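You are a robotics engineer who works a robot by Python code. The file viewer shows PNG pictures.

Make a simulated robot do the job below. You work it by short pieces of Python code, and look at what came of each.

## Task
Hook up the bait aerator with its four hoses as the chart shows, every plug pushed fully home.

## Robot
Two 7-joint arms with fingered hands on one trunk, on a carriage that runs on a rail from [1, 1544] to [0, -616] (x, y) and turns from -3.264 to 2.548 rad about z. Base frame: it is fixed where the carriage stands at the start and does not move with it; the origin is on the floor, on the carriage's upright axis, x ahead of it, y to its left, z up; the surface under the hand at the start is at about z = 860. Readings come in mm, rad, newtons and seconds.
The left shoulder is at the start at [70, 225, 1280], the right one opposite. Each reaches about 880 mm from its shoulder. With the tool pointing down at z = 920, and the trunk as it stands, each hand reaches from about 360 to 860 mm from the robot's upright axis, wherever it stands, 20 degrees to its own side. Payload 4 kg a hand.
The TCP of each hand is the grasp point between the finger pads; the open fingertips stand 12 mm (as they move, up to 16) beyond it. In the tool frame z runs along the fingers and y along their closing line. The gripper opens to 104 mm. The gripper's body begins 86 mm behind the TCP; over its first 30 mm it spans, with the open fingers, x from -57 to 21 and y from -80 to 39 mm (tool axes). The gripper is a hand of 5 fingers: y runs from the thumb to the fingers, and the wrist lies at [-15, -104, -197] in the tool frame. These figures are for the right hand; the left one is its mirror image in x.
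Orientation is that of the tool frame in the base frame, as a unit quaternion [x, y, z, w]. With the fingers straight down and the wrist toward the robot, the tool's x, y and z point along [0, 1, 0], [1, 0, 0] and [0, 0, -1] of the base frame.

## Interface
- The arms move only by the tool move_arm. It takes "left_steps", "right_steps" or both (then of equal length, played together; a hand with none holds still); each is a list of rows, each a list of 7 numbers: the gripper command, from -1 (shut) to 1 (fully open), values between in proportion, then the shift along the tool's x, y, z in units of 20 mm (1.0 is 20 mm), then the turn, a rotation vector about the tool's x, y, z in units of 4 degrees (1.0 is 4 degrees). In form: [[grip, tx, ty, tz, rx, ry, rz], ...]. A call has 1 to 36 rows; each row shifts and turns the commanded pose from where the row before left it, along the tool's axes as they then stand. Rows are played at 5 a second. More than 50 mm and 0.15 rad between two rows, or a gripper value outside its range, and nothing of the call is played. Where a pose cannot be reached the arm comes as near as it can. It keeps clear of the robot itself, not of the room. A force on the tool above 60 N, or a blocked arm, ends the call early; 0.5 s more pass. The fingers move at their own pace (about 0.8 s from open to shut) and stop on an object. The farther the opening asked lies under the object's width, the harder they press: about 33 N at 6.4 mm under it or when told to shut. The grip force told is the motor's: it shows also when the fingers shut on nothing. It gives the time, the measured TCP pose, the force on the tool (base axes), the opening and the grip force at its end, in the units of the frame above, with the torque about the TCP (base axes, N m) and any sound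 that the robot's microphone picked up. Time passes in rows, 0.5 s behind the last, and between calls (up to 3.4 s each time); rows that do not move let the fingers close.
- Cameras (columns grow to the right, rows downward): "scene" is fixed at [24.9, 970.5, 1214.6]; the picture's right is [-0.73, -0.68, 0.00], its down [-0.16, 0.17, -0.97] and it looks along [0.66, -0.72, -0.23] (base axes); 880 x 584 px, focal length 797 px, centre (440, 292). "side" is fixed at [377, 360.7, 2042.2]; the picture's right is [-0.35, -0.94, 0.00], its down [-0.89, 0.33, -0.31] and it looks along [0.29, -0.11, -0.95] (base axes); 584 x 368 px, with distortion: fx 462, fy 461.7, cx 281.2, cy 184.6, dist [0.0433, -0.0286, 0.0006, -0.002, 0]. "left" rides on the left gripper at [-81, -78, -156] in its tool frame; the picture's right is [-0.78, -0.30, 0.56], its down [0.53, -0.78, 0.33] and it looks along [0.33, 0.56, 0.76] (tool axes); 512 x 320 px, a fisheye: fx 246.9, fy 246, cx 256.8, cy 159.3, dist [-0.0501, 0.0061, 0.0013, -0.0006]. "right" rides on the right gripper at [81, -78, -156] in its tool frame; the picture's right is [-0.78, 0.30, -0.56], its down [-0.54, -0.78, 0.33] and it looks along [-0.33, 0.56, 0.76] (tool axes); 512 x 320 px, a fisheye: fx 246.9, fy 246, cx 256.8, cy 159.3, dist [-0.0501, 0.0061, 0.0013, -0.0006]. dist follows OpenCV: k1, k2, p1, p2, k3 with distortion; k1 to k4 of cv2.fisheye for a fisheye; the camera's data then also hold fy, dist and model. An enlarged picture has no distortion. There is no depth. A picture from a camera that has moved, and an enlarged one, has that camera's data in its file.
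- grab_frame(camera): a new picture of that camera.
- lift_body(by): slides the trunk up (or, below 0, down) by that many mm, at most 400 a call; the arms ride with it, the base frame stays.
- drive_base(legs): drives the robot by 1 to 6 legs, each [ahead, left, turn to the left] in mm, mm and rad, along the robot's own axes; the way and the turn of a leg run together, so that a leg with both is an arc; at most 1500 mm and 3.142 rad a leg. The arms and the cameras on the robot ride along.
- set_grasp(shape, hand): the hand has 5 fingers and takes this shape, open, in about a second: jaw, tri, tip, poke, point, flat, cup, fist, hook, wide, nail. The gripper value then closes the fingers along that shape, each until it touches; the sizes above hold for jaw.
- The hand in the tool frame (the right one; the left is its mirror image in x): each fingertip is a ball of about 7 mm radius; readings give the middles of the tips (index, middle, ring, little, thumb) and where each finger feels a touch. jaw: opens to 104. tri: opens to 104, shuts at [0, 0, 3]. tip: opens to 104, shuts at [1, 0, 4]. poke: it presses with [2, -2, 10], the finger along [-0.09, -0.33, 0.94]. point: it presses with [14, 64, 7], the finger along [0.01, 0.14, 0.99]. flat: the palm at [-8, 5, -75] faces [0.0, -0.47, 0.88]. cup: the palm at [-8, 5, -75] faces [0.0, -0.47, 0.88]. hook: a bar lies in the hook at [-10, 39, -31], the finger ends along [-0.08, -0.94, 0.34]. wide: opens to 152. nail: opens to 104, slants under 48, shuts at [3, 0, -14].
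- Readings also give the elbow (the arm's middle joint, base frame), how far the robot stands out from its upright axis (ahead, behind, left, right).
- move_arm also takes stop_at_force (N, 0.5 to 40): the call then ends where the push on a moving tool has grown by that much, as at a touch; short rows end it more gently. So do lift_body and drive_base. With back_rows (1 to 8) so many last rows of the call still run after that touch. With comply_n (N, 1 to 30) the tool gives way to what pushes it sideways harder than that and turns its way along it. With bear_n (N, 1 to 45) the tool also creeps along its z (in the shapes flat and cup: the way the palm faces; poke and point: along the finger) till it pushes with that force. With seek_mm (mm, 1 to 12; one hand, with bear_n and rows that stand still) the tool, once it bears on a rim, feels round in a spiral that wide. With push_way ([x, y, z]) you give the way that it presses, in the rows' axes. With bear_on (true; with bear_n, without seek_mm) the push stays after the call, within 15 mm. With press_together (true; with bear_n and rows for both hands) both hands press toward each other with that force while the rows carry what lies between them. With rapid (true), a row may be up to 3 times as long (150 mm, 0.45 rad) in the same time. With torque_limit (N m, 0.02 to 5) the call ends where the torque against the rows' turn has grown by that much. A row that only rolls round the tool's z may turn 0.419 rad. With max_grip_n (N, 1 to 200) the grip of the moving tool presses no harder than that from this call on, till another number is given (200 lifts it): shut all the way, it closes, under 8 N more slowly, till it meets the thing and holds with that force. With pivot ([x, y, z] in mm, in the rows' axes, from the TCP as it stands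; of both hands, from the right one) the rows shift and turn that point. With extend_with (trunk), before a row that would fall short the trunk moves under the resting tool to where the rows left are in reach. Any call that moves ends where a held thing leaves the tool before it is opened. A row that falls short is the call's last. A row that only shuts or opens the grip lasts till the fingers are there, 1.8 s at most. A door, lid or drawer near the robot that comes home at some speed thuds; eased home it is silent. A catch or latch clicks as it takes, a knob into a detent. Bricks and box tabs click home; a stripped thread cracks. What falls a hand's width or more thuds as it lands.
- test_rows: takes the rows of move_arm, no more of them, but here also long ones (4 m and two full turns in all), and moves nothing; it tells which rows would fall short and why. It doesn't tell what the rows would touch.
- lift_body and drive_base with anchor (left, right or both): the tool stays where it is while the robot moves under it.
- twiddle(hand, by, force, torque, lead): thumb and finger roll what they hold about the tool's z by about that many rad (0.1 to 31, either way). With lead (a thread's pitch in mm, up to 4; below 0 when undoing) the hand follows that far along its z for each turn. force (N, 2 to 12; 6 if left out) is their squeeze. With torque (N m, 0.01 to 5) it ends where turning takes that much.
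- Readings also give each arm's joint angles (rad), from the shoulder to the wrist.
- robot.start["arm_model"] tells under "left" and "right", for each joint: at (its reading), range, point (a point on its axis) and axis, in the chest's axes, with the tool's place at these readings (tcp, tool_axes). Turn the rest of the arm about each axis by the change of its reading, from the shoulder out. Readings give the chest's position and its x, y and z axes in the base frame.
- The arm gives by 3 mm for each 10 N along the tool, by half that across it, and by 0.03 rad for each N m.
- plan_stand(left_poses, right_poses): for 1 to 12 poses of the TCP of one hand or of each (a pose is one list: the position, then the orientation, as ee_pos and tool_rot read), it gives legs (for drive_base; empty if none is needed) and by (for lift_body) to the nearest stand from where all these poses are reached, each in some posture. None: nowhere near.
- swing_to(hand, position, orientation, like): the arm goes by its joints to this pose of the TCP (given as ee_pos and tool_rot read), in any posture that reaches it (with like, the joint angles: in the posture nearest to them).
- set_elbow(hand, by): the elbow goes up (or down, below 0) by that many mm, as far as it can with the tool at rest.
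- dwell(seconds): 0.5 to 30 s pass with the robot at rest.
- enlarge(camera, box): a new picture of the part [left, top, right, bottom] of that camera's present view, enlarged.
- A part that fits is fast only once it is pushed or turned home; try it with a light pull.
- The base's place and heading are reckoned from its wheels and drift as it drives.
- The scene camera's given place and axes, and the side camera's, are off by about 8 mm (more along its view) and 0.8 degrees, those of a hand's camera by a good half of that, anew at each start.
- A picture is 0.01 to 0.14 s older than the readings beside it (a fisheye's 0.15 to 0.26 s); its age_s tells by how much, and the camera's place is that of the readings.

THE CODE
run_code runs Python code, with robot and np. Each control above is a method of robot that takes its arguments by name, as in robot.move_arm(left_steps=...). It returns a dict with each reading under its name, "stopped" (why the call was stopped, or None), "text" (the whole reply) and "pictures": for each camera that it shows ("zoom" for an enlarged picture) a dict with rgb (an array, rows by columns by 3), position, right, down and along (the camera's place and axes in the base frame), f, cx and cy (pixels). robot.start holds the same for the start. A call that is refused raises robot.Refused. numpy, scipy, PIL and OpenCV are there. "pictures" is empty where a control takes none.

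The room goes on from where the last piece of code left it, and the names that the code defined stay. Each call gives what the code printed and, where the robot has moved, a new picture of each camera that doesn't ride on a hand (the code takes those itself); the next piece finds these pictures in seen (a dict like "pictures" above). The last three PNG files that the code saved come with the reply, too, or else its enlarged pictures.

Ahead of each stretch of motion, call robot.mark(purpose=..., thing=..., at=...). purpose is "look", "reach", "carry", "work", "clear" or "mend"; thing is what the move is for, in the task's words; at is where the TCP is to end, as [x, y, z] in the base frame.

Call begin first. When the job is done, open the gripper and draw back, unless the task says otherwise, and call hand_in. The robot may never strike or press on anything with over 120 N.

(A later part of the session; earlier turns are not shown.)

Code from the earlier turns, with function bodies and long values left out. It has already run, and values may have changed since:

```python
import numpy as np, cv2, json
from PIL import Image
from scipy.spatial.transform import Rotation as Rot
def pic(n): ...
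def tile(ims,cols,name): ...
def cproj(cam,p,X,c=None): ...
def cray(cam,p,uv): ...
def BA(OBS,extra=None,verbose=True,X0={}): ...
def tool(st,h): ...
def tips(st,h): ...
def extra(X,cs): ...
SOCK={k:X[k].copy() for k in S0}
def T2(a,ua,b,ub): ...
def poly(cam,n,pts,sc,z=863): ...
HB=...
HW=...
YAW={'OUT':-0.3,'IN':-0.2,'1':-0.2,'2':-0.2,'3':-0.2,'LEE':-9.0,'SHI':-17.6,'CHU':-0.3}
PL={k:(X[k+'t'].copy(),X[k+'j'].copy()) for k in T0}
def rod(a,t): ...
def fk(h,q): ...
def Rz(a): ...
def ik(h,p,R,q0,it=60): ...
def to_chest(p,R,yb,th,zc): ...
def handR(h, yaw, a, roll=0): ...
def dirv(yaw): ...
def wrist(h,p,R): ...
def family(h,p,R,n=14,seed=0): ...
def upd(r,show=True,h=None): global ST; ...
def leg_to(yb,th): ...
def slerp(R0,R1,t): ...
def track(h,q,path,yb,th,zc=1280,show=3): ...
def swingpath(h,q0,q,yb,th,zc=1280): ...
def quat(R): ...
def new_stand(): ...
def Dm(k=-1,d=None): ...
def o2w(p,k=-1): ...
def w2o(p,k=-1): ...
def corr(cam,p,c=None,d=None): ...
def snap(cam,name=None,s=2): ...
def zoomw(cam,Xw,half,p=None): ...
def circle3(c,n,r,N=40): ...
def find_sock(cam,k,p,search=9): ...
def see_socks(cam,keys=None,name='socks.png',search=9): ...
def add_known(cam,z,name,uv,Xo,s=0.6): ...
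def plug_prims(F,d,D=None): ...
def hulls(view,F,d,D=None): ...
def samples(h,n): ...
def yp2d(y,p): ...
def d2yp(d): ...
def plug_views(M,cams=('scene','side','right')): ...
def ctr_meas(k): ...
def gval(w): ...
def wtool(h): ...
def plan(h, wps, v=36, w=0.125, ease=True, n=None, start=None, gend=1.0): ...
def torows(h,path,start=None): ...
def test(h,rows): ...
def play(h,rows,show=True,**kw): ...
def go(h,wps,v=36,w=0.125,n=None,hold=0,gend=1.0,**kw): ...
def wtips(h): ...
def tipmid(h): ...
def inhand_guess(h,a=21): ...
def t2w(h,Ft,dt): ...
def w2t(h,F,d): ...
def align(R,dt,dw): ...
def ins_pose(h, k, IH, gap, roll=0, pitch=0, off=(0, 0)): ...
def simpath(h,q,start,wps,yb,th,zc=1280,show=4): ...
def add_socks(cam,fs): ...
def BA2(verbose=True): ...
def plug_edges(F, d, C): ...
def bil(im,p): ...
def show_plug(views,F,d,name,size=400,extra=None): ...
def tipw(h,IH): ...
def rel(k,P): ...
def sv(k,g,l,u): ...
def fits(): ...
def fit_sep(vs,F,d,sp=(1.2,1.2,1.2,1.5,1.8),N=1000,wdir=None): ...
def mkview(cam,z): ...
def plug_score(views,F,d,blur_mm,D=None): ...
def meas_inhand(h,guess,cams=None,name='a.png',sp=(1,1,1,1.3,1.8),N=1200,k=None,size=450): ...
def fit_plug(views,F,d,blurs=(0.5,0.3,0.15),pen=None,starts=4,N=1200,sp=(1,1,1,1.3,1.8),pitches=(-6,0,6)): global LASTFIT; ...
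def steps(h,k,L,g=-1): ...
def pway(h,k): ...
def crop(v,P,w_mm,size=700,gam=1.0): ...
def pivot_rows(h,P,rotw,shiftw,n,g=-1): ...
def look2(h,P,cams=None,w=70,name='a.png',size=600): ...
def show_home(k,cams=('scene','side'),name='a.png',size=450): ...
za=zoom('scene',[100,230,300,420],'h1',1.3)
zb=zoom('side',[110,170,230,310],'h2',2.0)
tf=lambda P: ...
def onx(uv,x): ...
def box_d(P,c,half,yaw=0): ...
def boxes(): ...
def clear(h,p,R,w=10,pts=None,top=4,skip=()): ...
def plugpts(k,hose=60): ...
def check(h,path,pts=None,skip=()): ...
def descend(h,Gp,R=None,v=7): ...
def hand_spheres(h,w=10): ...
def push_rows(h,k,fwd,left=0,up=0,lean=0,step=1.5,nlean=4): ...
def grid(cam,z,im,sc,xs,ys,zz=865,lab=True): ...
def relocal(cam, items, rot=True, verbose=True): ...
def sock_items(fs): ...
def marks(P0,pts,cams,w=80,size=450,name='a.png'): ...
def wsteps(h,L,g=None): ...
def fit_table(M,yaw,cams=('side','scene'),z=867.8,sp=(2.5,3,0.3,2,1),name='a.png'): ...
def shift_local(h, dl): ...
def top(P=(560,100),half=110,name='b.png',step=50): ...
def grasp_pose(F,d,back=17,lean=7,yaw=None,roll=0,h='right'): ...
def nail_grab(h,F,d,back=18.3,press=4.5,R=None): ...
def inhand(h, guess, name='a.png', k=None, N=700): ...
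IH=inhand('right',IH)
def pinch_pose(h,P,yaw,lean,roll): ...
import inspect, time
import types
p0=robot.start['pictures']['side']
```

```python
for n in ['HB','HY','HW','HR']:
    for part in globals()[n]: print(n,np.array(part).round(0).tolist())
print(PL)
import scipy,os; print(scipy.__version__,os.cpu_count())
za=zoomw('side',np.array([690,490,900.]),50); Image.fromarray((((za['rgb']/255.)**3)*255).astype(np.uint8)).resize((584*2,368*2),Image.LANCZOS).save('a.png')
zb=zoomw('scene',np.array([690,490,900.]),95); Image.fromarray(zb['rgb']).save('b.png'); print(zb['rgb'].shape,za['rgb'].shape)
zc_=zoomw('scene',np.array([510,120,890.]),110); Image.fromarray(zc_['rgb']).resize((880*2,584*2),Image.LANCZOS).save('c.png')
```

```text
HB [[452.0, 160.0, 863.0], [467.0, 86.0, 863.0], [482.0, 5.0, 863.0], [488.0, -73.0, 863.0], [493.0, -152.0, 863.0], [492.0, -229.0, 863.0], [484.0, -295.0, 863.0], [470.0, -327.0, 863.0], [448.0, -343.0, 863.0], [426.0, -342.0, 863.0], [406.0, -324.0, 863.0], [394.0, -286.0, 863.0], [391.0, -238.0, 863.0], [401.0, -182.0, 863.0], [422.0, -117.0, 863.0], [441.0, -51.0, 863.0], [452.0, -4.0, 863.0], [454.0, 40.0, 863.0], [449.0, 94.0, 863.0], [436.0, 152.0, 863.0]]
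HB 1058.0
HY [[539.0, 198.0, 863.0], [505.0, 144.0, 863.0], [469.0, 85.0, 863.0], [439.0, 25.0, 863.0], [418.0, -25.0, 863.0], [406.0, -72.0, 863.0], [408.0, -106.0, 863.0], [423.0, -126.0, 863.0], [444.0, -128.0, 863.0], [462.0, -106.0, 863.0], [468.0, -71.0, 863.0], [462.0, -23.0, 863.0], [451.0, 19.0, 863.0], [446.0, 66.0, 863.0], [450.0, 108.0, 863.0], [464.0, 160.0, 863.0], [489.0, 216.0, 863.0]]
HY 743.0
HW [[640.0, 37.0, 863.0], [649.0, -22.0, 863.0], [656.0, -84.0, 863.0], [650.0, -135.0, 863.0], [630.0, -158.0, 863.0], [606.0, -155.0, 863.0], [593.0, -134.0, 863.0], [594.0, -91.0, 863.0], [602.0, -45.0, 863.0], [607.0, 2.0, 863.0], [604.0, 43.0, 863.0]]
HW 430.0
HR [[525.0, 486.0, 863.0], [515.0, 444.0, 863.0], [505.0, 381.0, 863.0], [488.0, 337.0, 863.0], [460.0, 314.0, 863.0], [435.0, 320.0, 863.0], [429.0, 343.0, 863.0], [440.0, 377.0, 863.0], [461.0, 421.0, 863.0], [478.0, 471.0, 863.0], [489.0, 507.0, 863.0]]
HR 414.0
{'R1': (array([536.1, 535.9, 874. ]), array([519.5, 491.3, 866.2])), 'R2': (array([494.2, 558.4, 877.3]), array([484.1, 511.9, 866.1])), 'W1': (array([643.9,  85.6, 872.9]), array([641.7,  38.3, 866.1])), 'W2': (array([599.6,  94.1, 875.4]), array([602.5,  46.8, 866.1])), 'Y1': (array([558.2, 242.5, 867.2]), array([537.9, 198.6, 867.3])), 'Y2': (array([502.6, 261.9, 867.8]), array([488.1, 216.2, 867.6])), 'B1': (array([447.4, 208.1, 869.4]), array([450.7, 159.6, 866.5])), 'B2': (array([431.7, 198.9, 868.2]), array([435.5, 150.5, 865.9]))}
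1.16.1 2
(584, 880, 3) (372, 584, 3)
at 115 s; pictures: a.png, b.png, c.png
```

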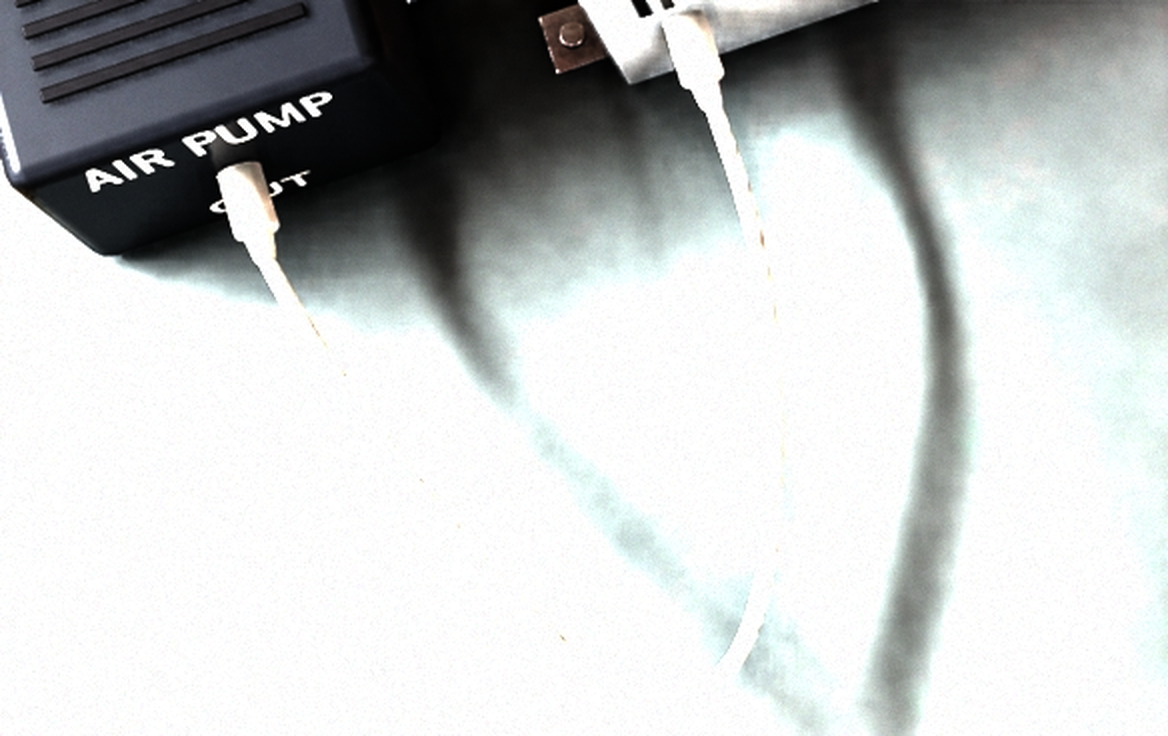

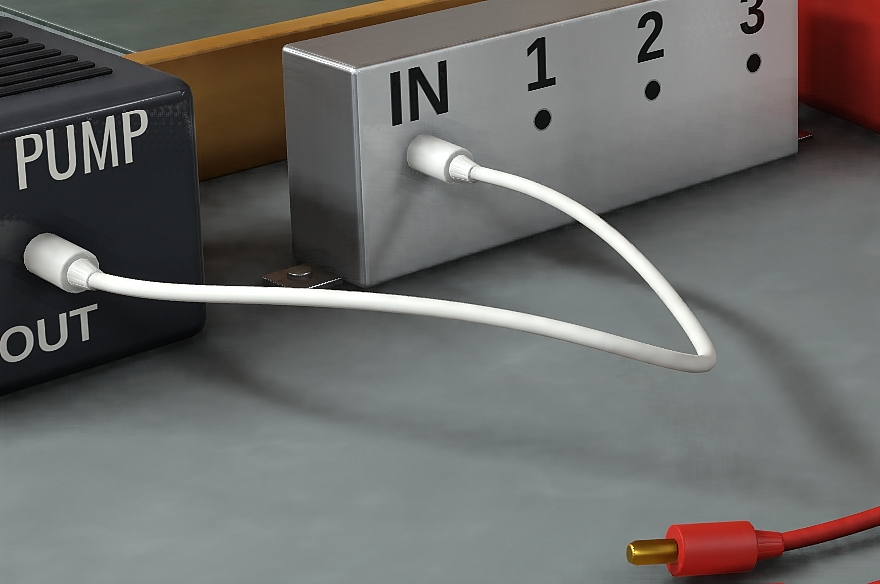

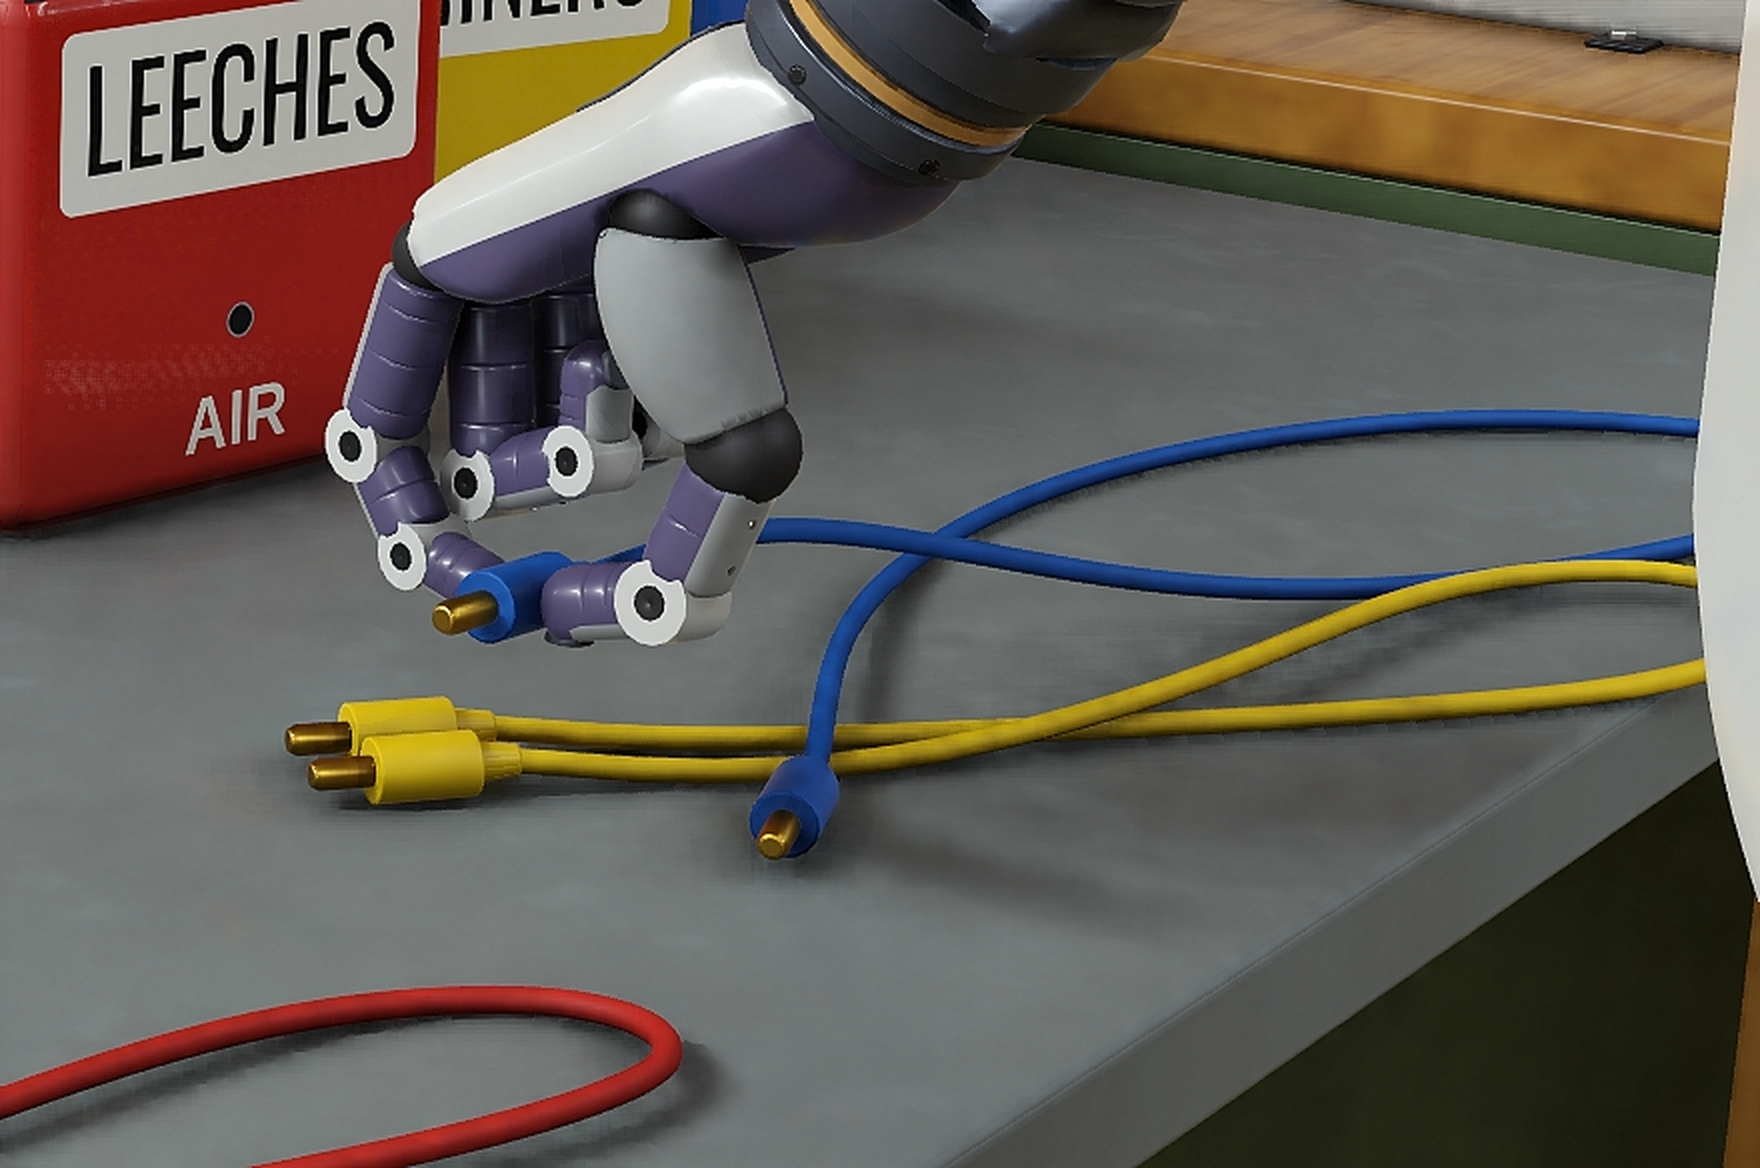

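```python
from scipy.interpolate import CubicSpline
from scipy.linalg import cho_factor,cho_solve
from scipy.spatial import cKDTree
import copy
def skew(v):
    S=np.zeros(v.shape[:-1]+(3,3)); S[...,0,1]=-v[...,2];S[...,0,2]=v[...,1];S[...,1,0]=v[...,2];S[...,1,2]=-v[...,0];S[...,2,0]=-v[...,1];S[...,2,1]=v[...,0]; return S
def expm(v): return Rot.from_rotvec(v).as_matrix()
def resample(P,n):
    P=np.array(P,float); s=np.r_[0,np.cumsum(np.linalg.norm(np.diff(P,axis=0),axis=1))]; c=CubicSpline(s,P,bc_type='natural'); u=np.linspace(0,s[-1],800); Q=c(u)
    ss=np.r_[0,np.cumsum(np.linalg.norm(np.diff(Q,axis=0),axis=1))]; return c(np.interp(np.linspace(0,ss[-1],n+1),ss,u))
def frames(X):
    T=np.diff(X,axis=0); l=np.linalg.norm(T,axis=1); T=T/l[:,None]; y=np.cross([0,0,1.],T[0]); y/=np.linalg.norm(y); R=[np.stack([T[0],y,np.cross(T[0],y)],1)]
    for t in T[1:]:
        a=np.cross(R[-1][:,0],t); s=np.linalg.norm(a); R.append(expm(a/(s+1e-12)*np.arctan2(s,R[-1][:,0]@t))@R[-1])
    return l,np.array(R)
WB=[(np.array([680,140,830.]),np.array([296,580,30.]),0),(np.array([600,-900,700.]),np.array([200,445,190.]),0)]
class Rod:
    # from pin tip A to pin tip B; units: mm and the weight of 1 mm of hose
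    def __init__(s,tipA,pts,tipB,seg=28,B=3e6,mp=150,mu=0.5,muh=0.4):
        P=np.array(pts,float); L=np.linalg.norm(np.diff(P,axis=0),axis=1).sum(); X=np.vstack([tipA,resample(P,int(round(L/seg))),tipB])
        s.l,s.R=frames(X); s.x0=X[0].copy(); s.rest=np.einsum('nji,njk->nik',s.R[:-1],s.R[1:]); s.k=B/seg; s.mu=mu; s.muh=muh; n=s.n=len(s.l); s.fix={}
        sg=[];fr=[];rad=[];m=[]
        for i in range(n):
            if i in(0,n-1):
                for a,r_,mm in((3,3.2,.1),(16,7.5,.4),(27,7.5,.2),(36,7.5,.2),(44,4,.1)): sg.append(i); fr.append(a/48 if i==0 else 1-a/48); rad.append(r_); m.append(mp*mm)
            else:
                for a in(1/6,.5,5/6): sg.append(i); fr.append(a); rad.append(3.); m.append(s.l[i]/3)
        s.sg,s.fr,s.rad,s.m=map(np.array,(sg,fr,rad,m)); s.W=(np.arange(n)[None]<s.sg[:,None])*1.; s.W[np.arange(len(sg)),s.sg]=s.fr; s.W*=s.l; s.arc=s.W.sum(1)
        s.obs=[b for k,b in boxes().items() if k in('manifold','LEE','SHI','CHU','pump')]+WB; s.other=None; s.selfc=True
    def nodes(s): return np.vstack([s.x0,s.x0+np.cumsum(s.R[:,:,0]*s.l[:,None],0)])
    def pts(s,x0,R): return x0+s.W@R[:,:,0]
    def contacts(s,P):
        I=[];D=[];N=[]; free=np.ones(len(P),bool)
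        for i in s.fix: free&=s.sg!=i
        for c,h,yw in s.obs:
            Q=Rz(np.radians(yw)); u=(P-c)@Q; q=np.abs(u)-h; mx=q.max(1); i=np.where((mx<s.rad)&free)[0]
            if len(i)==0: continue
            q=q[i]; o=np.maximum(q,0); no=np.linalg.norm(o,axis=1); nn=np.where(no[:,None]>0,o/(no[:,None]+1e-12),np.eye(3)[q.argmax(1)])*np.sign(u[i]); d=s.rad[i]-no-np.minimum(mx[i],0); k=d>0
            I.append(i[k]);D.append(d[k]);N.append(nn[k]@Q.T)
        if s.other is not None:
            dd,j=s.other[0].query(P,distance_upper_bound=16); i=np.where(np.isfinite(dd)&free)[0]; d=s.rad[i]+s.other[1][j[i]]-dd[i]; k=d>0; i=i[k]
            I.append(i);D.append(d[k]);N.append((P[i]-s.other[0].data[j[i]])/dd[i][:,None])
        return (np.concatenate(I),np.concatenate(D),np.concatenate(N)) if I else (np.zeros(0,int),np.zeros(0),np.zeros((0,3)))
    def ev(s,x0,R,P0,fr,hess=True):
        n=s.n; P=s.pts(x0,R); kc=40.; M=len(P); G=np.zeros((M,3)); K=np.zeros((M,3,3)); dP=P-P0; cv=0.01*s.m
        E=(s.m*P[:,2]).sum()+0.5*(cv[:,None]*dP**2).sum(); G[:,2]+=s.m; G+=cv[:,None]*dP; K+=cv[:,None,None]*np.eye(3)
        i,d,nn=s.contacts(P); E+=0.5*kc*(d**2).sum(); np.add.at(G,i,-kc*d[:,None]*nn); np.add.at(K,i,kc*nn[:,:,None]*nn[:,None])
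        i,f,nn=fr; u=dP[i]-(dP[i]*nn).sum(1)[:,None]*nn; un=np.sqrt((u**2).sum(1)+0.05**2); E+=(f*un).sum(); np.add.at(G,i,(f/un)[:,None]*u); np.add.at(K,i,(f/un)[:,None,None]*(np.eye(3)-nn[:,:,None]*nn[:,None]))
        ex=[]
        if s.selfc:
            pr=cKDTree(P).query_pairs(15,output_type='ndarray'); pr=pr[np.abs(s.arc[pr[:,0]]-s.arc[pr[:,1]])>60]
            for a,b in pr:
                v=P[a]-P[b]; vn=np.linalg.norm(v); d=max(s.rad[a],4.8)+max(s.rad[b],4.8)-vn
                if d>0: v/=vn; E+=0.5*kc*d*d; G[a]-=kc*d*v; G[b]+=kc*d*v; ex.append((a,b,v))
        th=Rot.from_matrix(R[1:]@s.rest.transpose(0,2,1)@R[:-1].transpose(0,2,1)).as_rotvec(); E+=0.5*s.k*(th**2).sum(); gr=np.zeros((n,3)); gr[1:]+=s.k*th; gr[:-1]-=s.k*th; hd=np.zeros(n)
        for j,(Rf,tip) in s.fix.items():
            e=Rot.from_matrix(R[j]@Rf.T).as_rotvec(); kr=30*s.k; E+=0.5*kr*e@e; gr[j]+=kr*e; hd[j]+=kr
            a=np.where(s.sg==j)[0][0]; e=P[a]-(tip+Rf[:,0]*(3 if j==0 else -3)); E+=0.5*500*e@e; G[a]+=500*e; K[a]+=500*np.eye(3)
        if not hess: return E
        T=R[:,:,0]; WG=s.W.T@G; g=np.r_[G.sum(0),(gr+np.cross(T,WG)).ravel()]
        J=np.concatenate([np.broadcast_to(np.eye(3),(M,3,3)),(s.W[:,None,:,None]*(-skew(T)).transpose(1,0,2)[None]).reshape(M,3,3*n)],2)
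        H=J.reshape(3*M,-1).T@(K@J).reshape(3*M,-1)
        for a,b,v in ex: jj=v@(J[a]-J[b]); H+=kc*np.outer(jj,jj)
        Lp=np.diag(np.r_[1,np.full(n-2,2),1])-np.eye(n,k=1)-np.eye(n,k=-1); H[3:,3:]+=np.kron(s.k*Lp+np.diag(hd+np.maximum(0,-(T*WG).sum(1))+0.002*s.k),np.eye(3))
        return E,g,H
    def step(s,it=7):
        P0=s.pts(s.x0,s.R); i,d,nn=s.contacts(P0); fr=(i,s.mu*np.minimum(40*d,400),nn)
        for k in range(it):
            E,g,H=s.ev(s.x0,s.R,P0,fr); dq=-cho_solve(cho_factor(H,check_finite=False),g,check_finite=False); a=1.
            mv=np.abs(dq[:3]+s.W@np.cross(dq[3:].reshape(-1,3),s.R[:,:,0])).max(); a=min(1.3 if k else 1.,4/(mv+1e-9))
            for ls in range(5):
                x0=s.x0+a*dq[:3]; R=expm(a*dq[3:].reshape(-1,3))@s.R
                if s.ev(x0,R,P0,fr,False)<E: s.x0,s.R=x0,R; break
                a*=0.35
            else: break
            if mv*a<0.02: break
    def endpose(s,e): j=0 if e==0 else s.n-1; X=s.nodes(); return s.R[j].copy(),X[0] if e==0 else X[-1]
    def move(s,e,tip,Q,d=4,rec=None):
        # carry end e to the tip place, turned by the world rotation Q
        j=0 if e==0 else s.n-1; R0,t0=s.fix.get(j) or s.endpose(e); rv=Rot.from_matrix(Q).as_rotvec(); n=int(max(np.linalg.norm(tip-t0)/d,np.linalg.norm(rv)*100/d,1))+1
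        for i in range(1,n+1):
            s.fix[j]=(expm(rv*i/n)@R0,t0+(np.array(tip)-t0)*i/n); s.step()
        if rec is not None: rec.append(s.nodes())
    def to(s,e,tip,yaw,pitch=0,roll=0,**kw):
        j=0 if e==0 else s.n-1; R0,t0=s.fix.get(j) or s.endpose(e); d0=R0[:,0]*(-1 if e==0 else 1); y0,p0=d2yp(d0)
        Fm=lambda y,p:Rz(np.radians(y))@expm(np.array([0,-np.radians(p),0])); Q=Fm(yaw,pitch)@expm(np.array([np.radians(roll),0,0]))@Fm(y0,p0).T; s.move(e,np.array(tip,float),Q,**kw)
    def free(s,e): s.fix.pop(0 if e==0 else s.n-1,None)
    def settle(s,n=10):
        for i in range(n): s.step()
def plotrods(sets,name='a.png',cols=2,sc=0.6):
    ims=[]
    for title,Xs in sets:
        im=np.full((int(760*sc)+int(420*sc),int(1400*sc),3),255,np.uint8); T=lambda P:np.c_[(750-P[:,1])*sc,(960-P[:,0])*sc].astype(np.int32); S=lambda P:np.c_[(750-P[:,1])*sc,(760+1200-P[:,2])*sc].astype(np.int32)
        for c,h,yw in [b for k,b in boxes().items() if k in('manifold','LEE','SHI','CHU','pump')]+WB:
            cv2.polylines(im,[T(c+(np.array([[1,1,0],[1,-1,0],[-1,-1,0],[-1,1,0]])*h)@Rz(np.radians(yw)).T)],True,(120,120,120),1)
        cv2.polylines(im,[S(np.array([[0,720,860],[0,-440,860.]]))],False,(120,120,120),1)
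        for i,X in enumerate(Xs):
            col=tuple(int(v) for v in cv2.applyColorMap(np.array([[int(255*i/max(1,len(Xs)-1))]],np.uint8),cv2.COLORMAP_JET)[0,0][::-1]*0.85)
            for f in(T,S): cv2.polylines(im,[f(X)],False,col,2 if i==len(Xs)-1 else 1,cv2.LINE_AA); cv2.polylines(im,[f(X[:2])],False,col,4); cv2.polylines(im,[f(X[-2:])],False,col,4)
        cv2.putText(im,title,(5,15),0,0.5,(0,0,0),1); ims.append(im)
    tile(ims,cols,name)
# white hose as a gauge
t0_=time.time(); res=[]
Pw=np.array(HW[0]); Pw[0]=PL['W1'][1]; Pw[-1]=PL['W2'][1]
for B in(1.5e6,3e6,8e6):
    w=Rod(PL['W1'][0],Pw,PL['W2'][0],B=B); w.obs=WB; w.settle(); X=w.nodes(); print(B,'rest tips z',X[[0,-1],2])
    R0=w.R.copy(); Q=Rz(np.radians(-90)); w.R=Q@w.R; w.x0=SOCK['IN']+[14,0,0]
    w.to(0,SOCK['IN']+[14,0,0],0); w.to(1,SOCK['OUT']+[14,0,0],0); w.settle(); X=w.nodes(); print('  apex',X[X[:,0].argmin()]); res.append(X)
print(time.time()-t0_)
im=zb['rgb'].copy()
for X,c in zip(res,[(255,0,0),(0,255,0),(0,0,255)]): cv2.polylines(im,[cproj('scene',zb,X).astype(np.int32)],False,c,1,cv2.LINE_AA)
Image.fromarray(im).save('a.png')
```

```text
1500000.0 rest tips z [868.6 869.4]
  apex [576.3 487.9 861.4]
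3000000.0 rest tips z [868.8 869.9]
  apex [576.1 491.1 861.8]
8000000.0 rest tips z [869.1 870.7]
  apex [570.  491.7 895. ]
1.923537015914917
at 115 s; pictures: a.png
```

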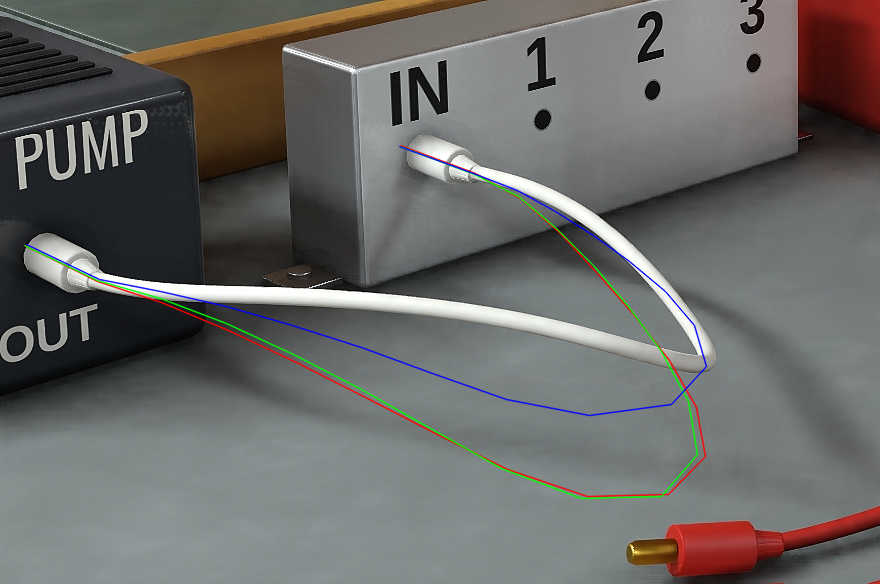

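```python
Pb=np.array(HB[0])[::-1].copy(); Pb[0]=PL['B2'][1]; Pb[-1]=PL['B1'][1]
tipB2=tipw('right',IH); yB2,pB2=d2yp(t2w('right',*IH)[1]); print(tipB2,yB2,pB2)
zd=zoomw('side',np.array([520,0,865.]),110)
def mkblue(B,mu=0.5,mp=150):
    b=Rod(PL['B2'][0],Pb,PL['B1'][0],B=B,mu=mu,mp=mp); b.settle()
    b.to(1,PL['B1'][0],d2yp(PL['B1'][0]-PL['B1'][1])[0]); b.to(0,PL['B2'][0]+[0,0,40],90); b.to(1,[472,226,870],115); b.to(0,tipB2,yB2,pB2); b.settle(); X=b.nodes(); b.free(1); b.settle(20); return b,X
t0_=time.time(); res=[]; im=cv2.resize(zc_['rgb'],None,fx=1.5,fy=1.5); im2=cv2.resize(zd['rgb'],None,fx=2,fy=2)
for B,c in zip((2e6,4e6,8e6),[(255,0,0),(0,255,0),(255,0,255)]):
    b,X=mkblue(B); print(B,b.nodes()[-1],b.nodes()[:14,2])
    cv2.polylines(im,[(cproj('scene',zc_,X)*1.5).astype(np.int32)],False,c,1,cv2.LINE_AA); cv2.polylines(im2,[(cproj('side',zd,X)*2).astype(np.int32)],False,c,1,cv2.LINE_AA)
print(time.time()-t0_); Image.fromarray(im).save('a.png'); Image.fromarray(im2).save('b.png')
```

```text
[501.4 306.4 930.6] 89.3792382753171 5.694244991631743
2000000.0 [488.9 232.9 867.3] [929.8 924.5 917.1 908.1 899.  890.4 882.3 875.4 870.1 866.4 864.  862.9 862.6 862.6]
4000000.0 [495.3 236.2 867.3] [929.7 924.6 918.4 910.9 903.3 895.8 888.4 881.6 875.9 871.1 867.5 865.  863.5 862.8]
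8000000.0 [501.5 242.3 867.3] [929.6 924.6 919.3 913.2 907.  900.9 894.5 888.3 882.7 877.6 873.3 869.7 866.9 864.9]
6.887601613998413
at 115 s; pictures: a.png, b.png
```

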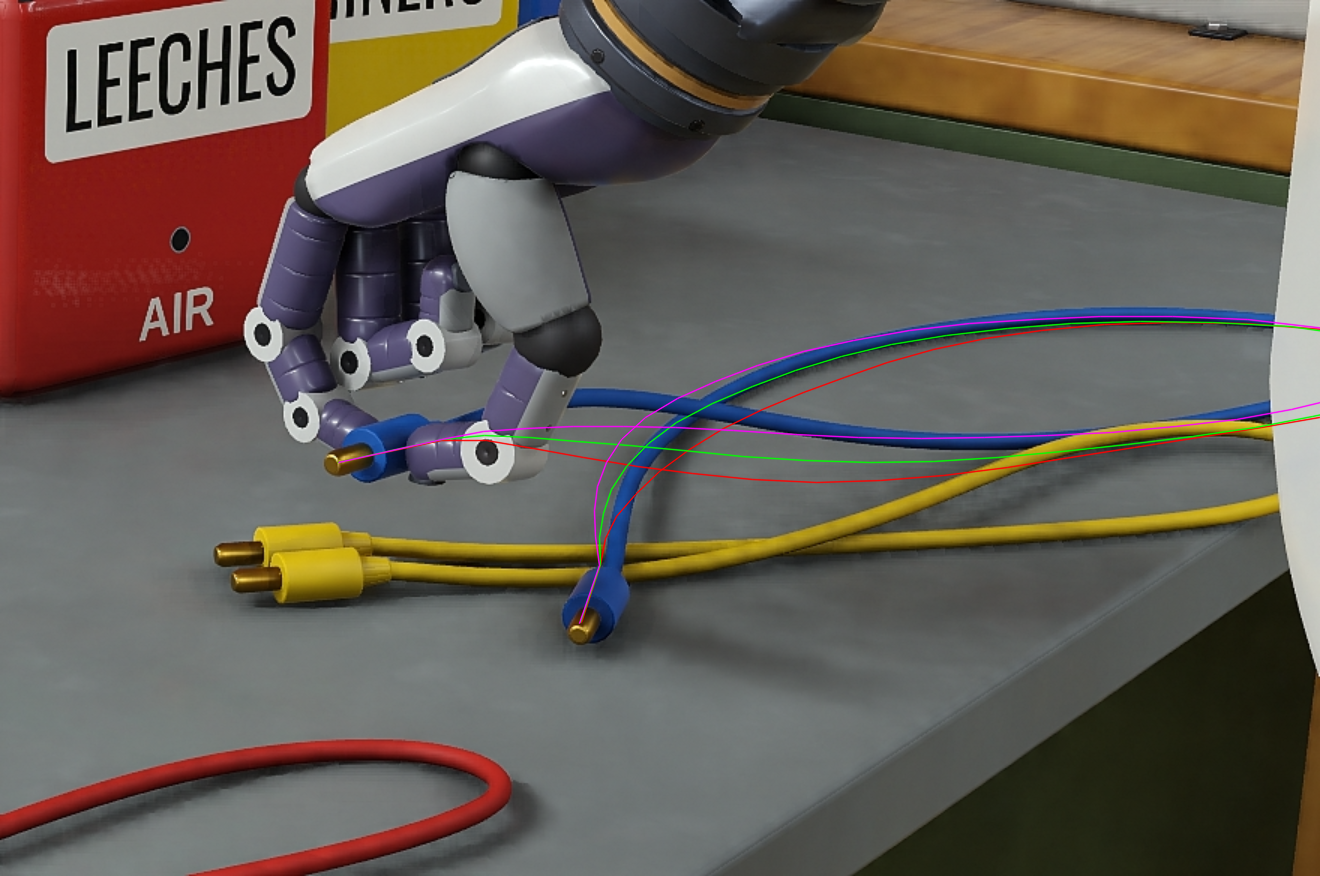

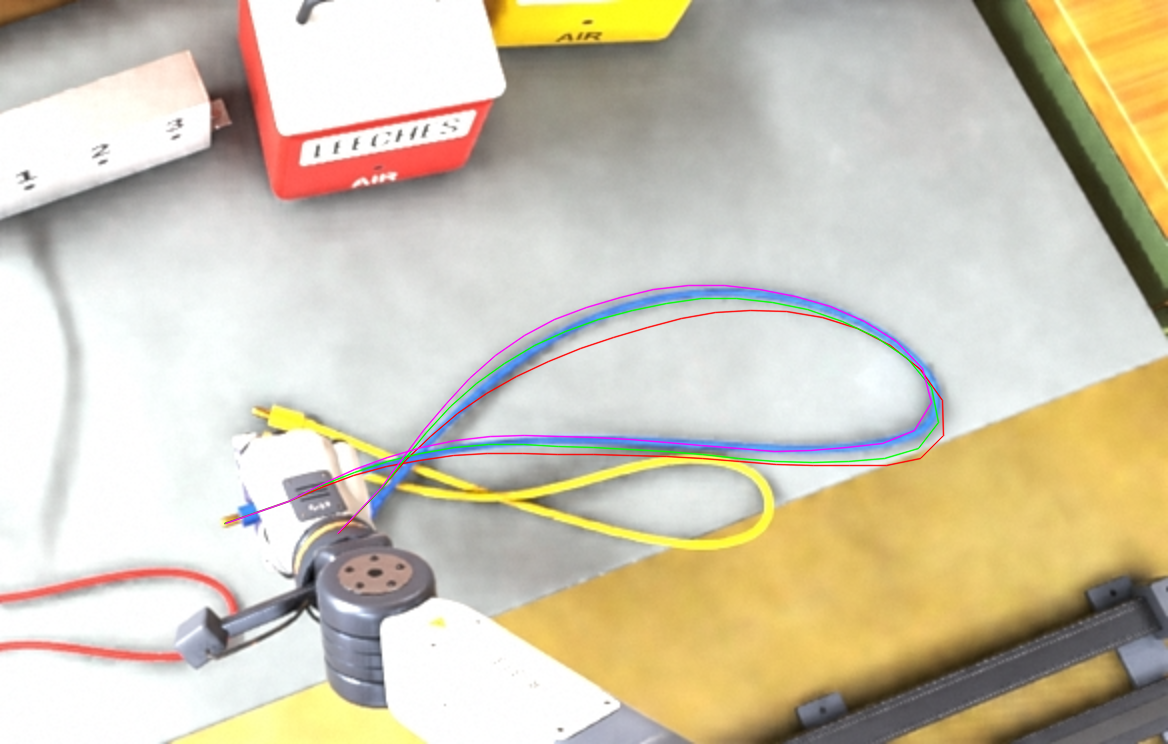

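```python
t0_=time.time(); b0,X=mkblue(5e6,mu=0.6); 
def run(b,wps,e=0):
    b=copy.deepcopy(b); rec=[b.nodes()]
    for w in wps: b.to(e,*w,d=6,rec=rec)
    b.settle(20); rec.append(b.nodes()); return b,rec
home=lambda k:SOCK[k]+dirv(YAW[k])*14
pre=lambda k,g:SOCK[k]-dirv(YAW[k])*g
sets=[]
bA,rec=run(b0,[((640,265,1160),40,30),((640,100,1160),40,30),((640,-100,1160),40,30),((640,-330,1160),40,30),((690,-330,1000),15,15),(pre('CHU',60),0,5),(home('CHU'),0)]); sets.append(('high',rec))
bB,rec=run(b0,[((600,350,940),50,5),((700,358,920),10,5),(home('1'),0)]); sets.append(('outlet1',rec))
bC,rec=run(b0,[((640,265,960),50,5),((660,100,960),20,5),((660,-100,960),0,5),((690,-330,930),0,5),(home('CHU'),0)]); sets.append(('low',rec))
bD,rec=run(b0,[((640,265,1060),50,10),((660,100,1080),20,10),((660,-100,1080),0,10),((690,-330,1000),0,10),(pre('CHU',60),0,5),(home('CHU'),0)]); sets.append(('mid',rec))
plotrods(sets); print(time.time()-t0_)
```

```text
23.56903076171875
at 115 s; pictures: a.png
```

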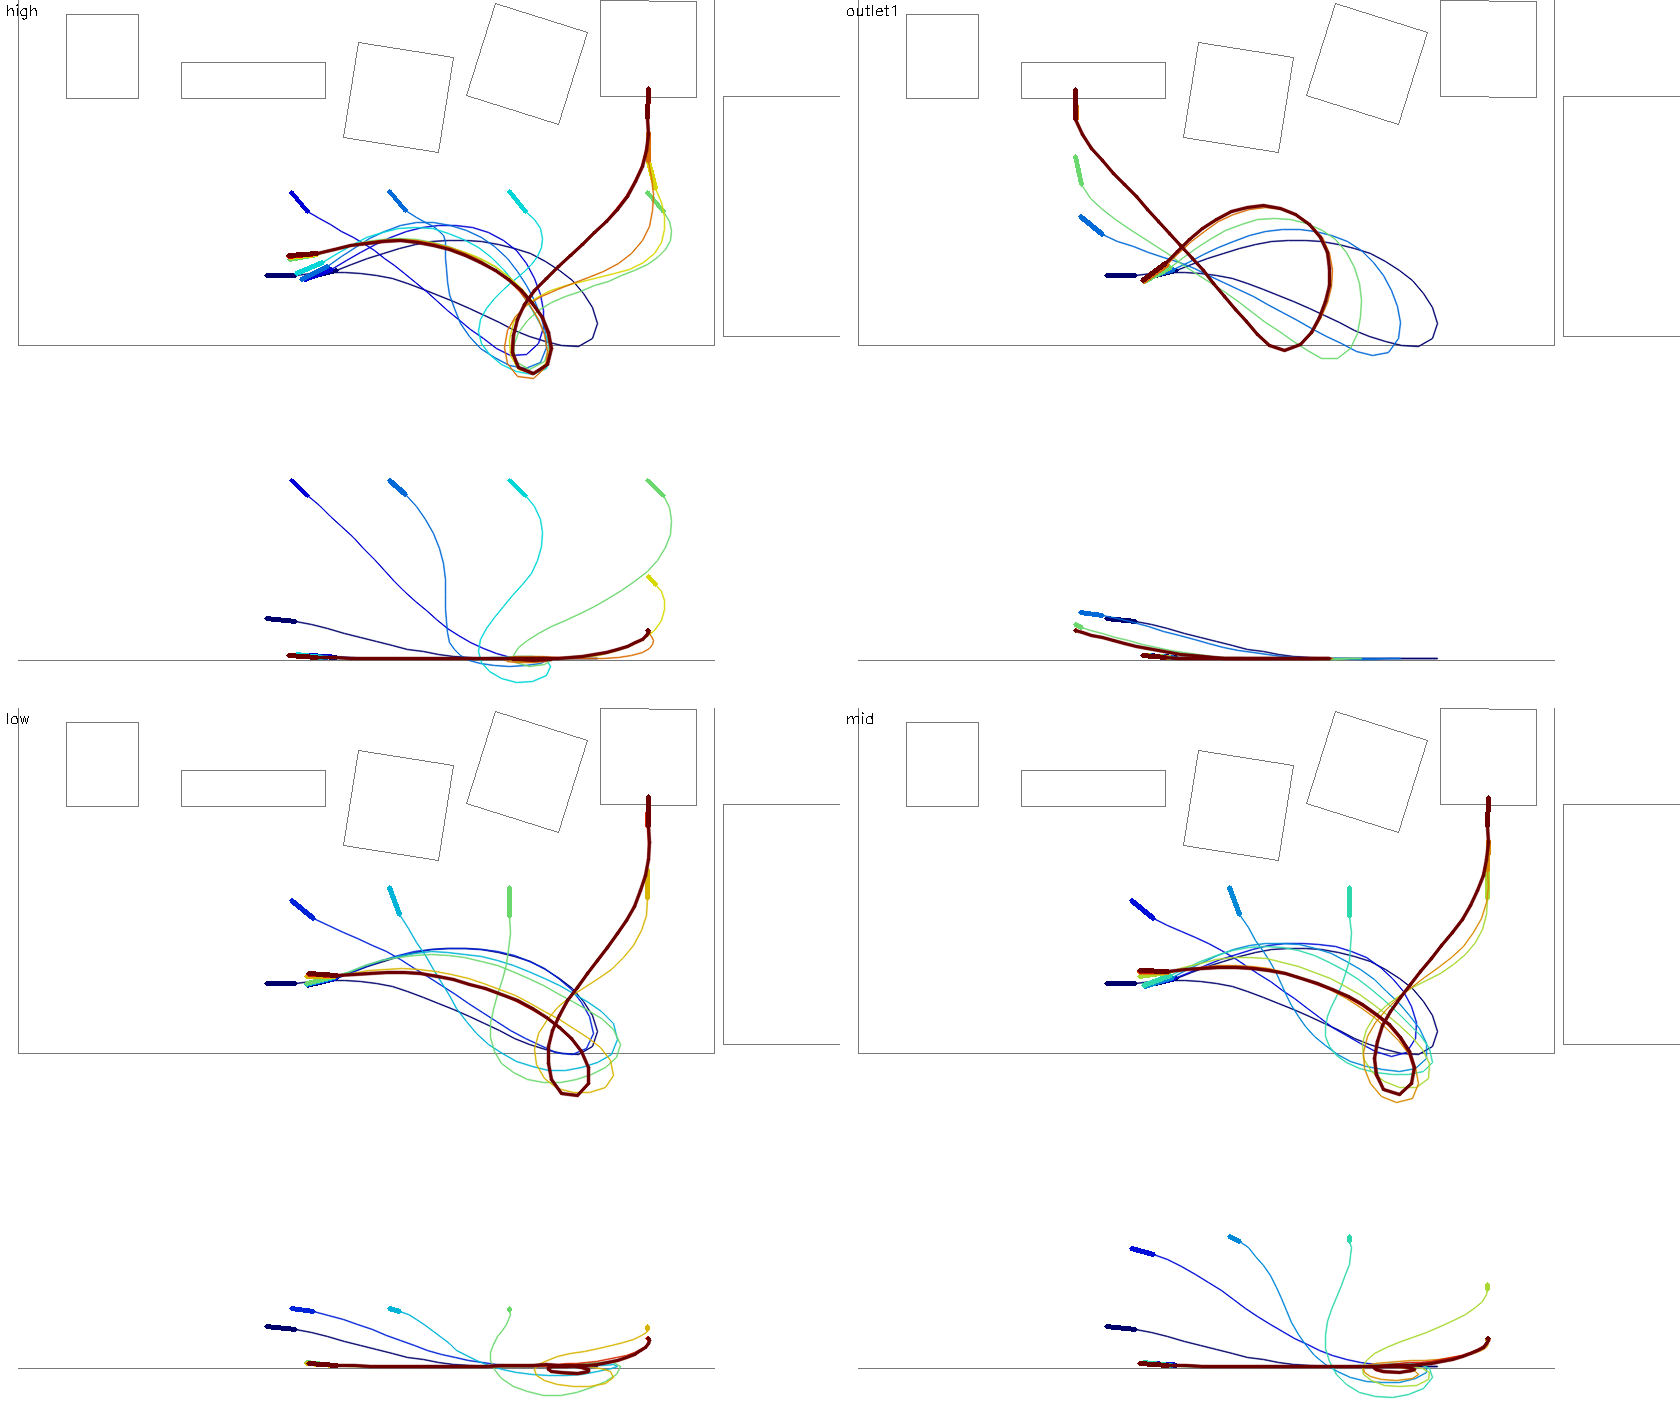

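```python
t0_=time.time(); sets=[]
def tension(b,e):
    j=0 if e==0 else b.n-1; Rf,tip=b.fix[j]; P=b.pts(b.x0,b.R); a=np.where(b.sg==j)[0][0]; return 500*(P[a]-(tip+Rf[:,0]*(3 if j==0 else -3)))
b1,rec=run(bC,[((600,300,930),60,5),((700,358,920),10,5),(home('1'),0)],1); sets.append(('low 2nd',rec))
b2,rec=run(bC,[((560,330,1050),70,5),((640,460,1100),50,5),((700,400,1000),10,5),(home('1'),0)],1); sets.append(('high 2nd',rec))
bE,rec=run(b0,[((640,265,1300),70,40),((640,100,1450),60,40),((640,-100,1450),60,40),((640,-400,1400),30,40),((690,-400,1100),0,15),(pre('CHU',60),0,5),(home('CHU'),0)]); sets.append(('very high',rec))
bF,rec=run(b0,[((560,150,950),84,5),((600,-50,960),70,5),((650,-200,960),40,5),((700,-330,930),5,5),(home('CHU'),0)]); sets.append(('push',rec))
plotrods(sets); print(time.time()-t0_)
```

```text
21.487643003463745
at 115 s; pictures: a.png
```

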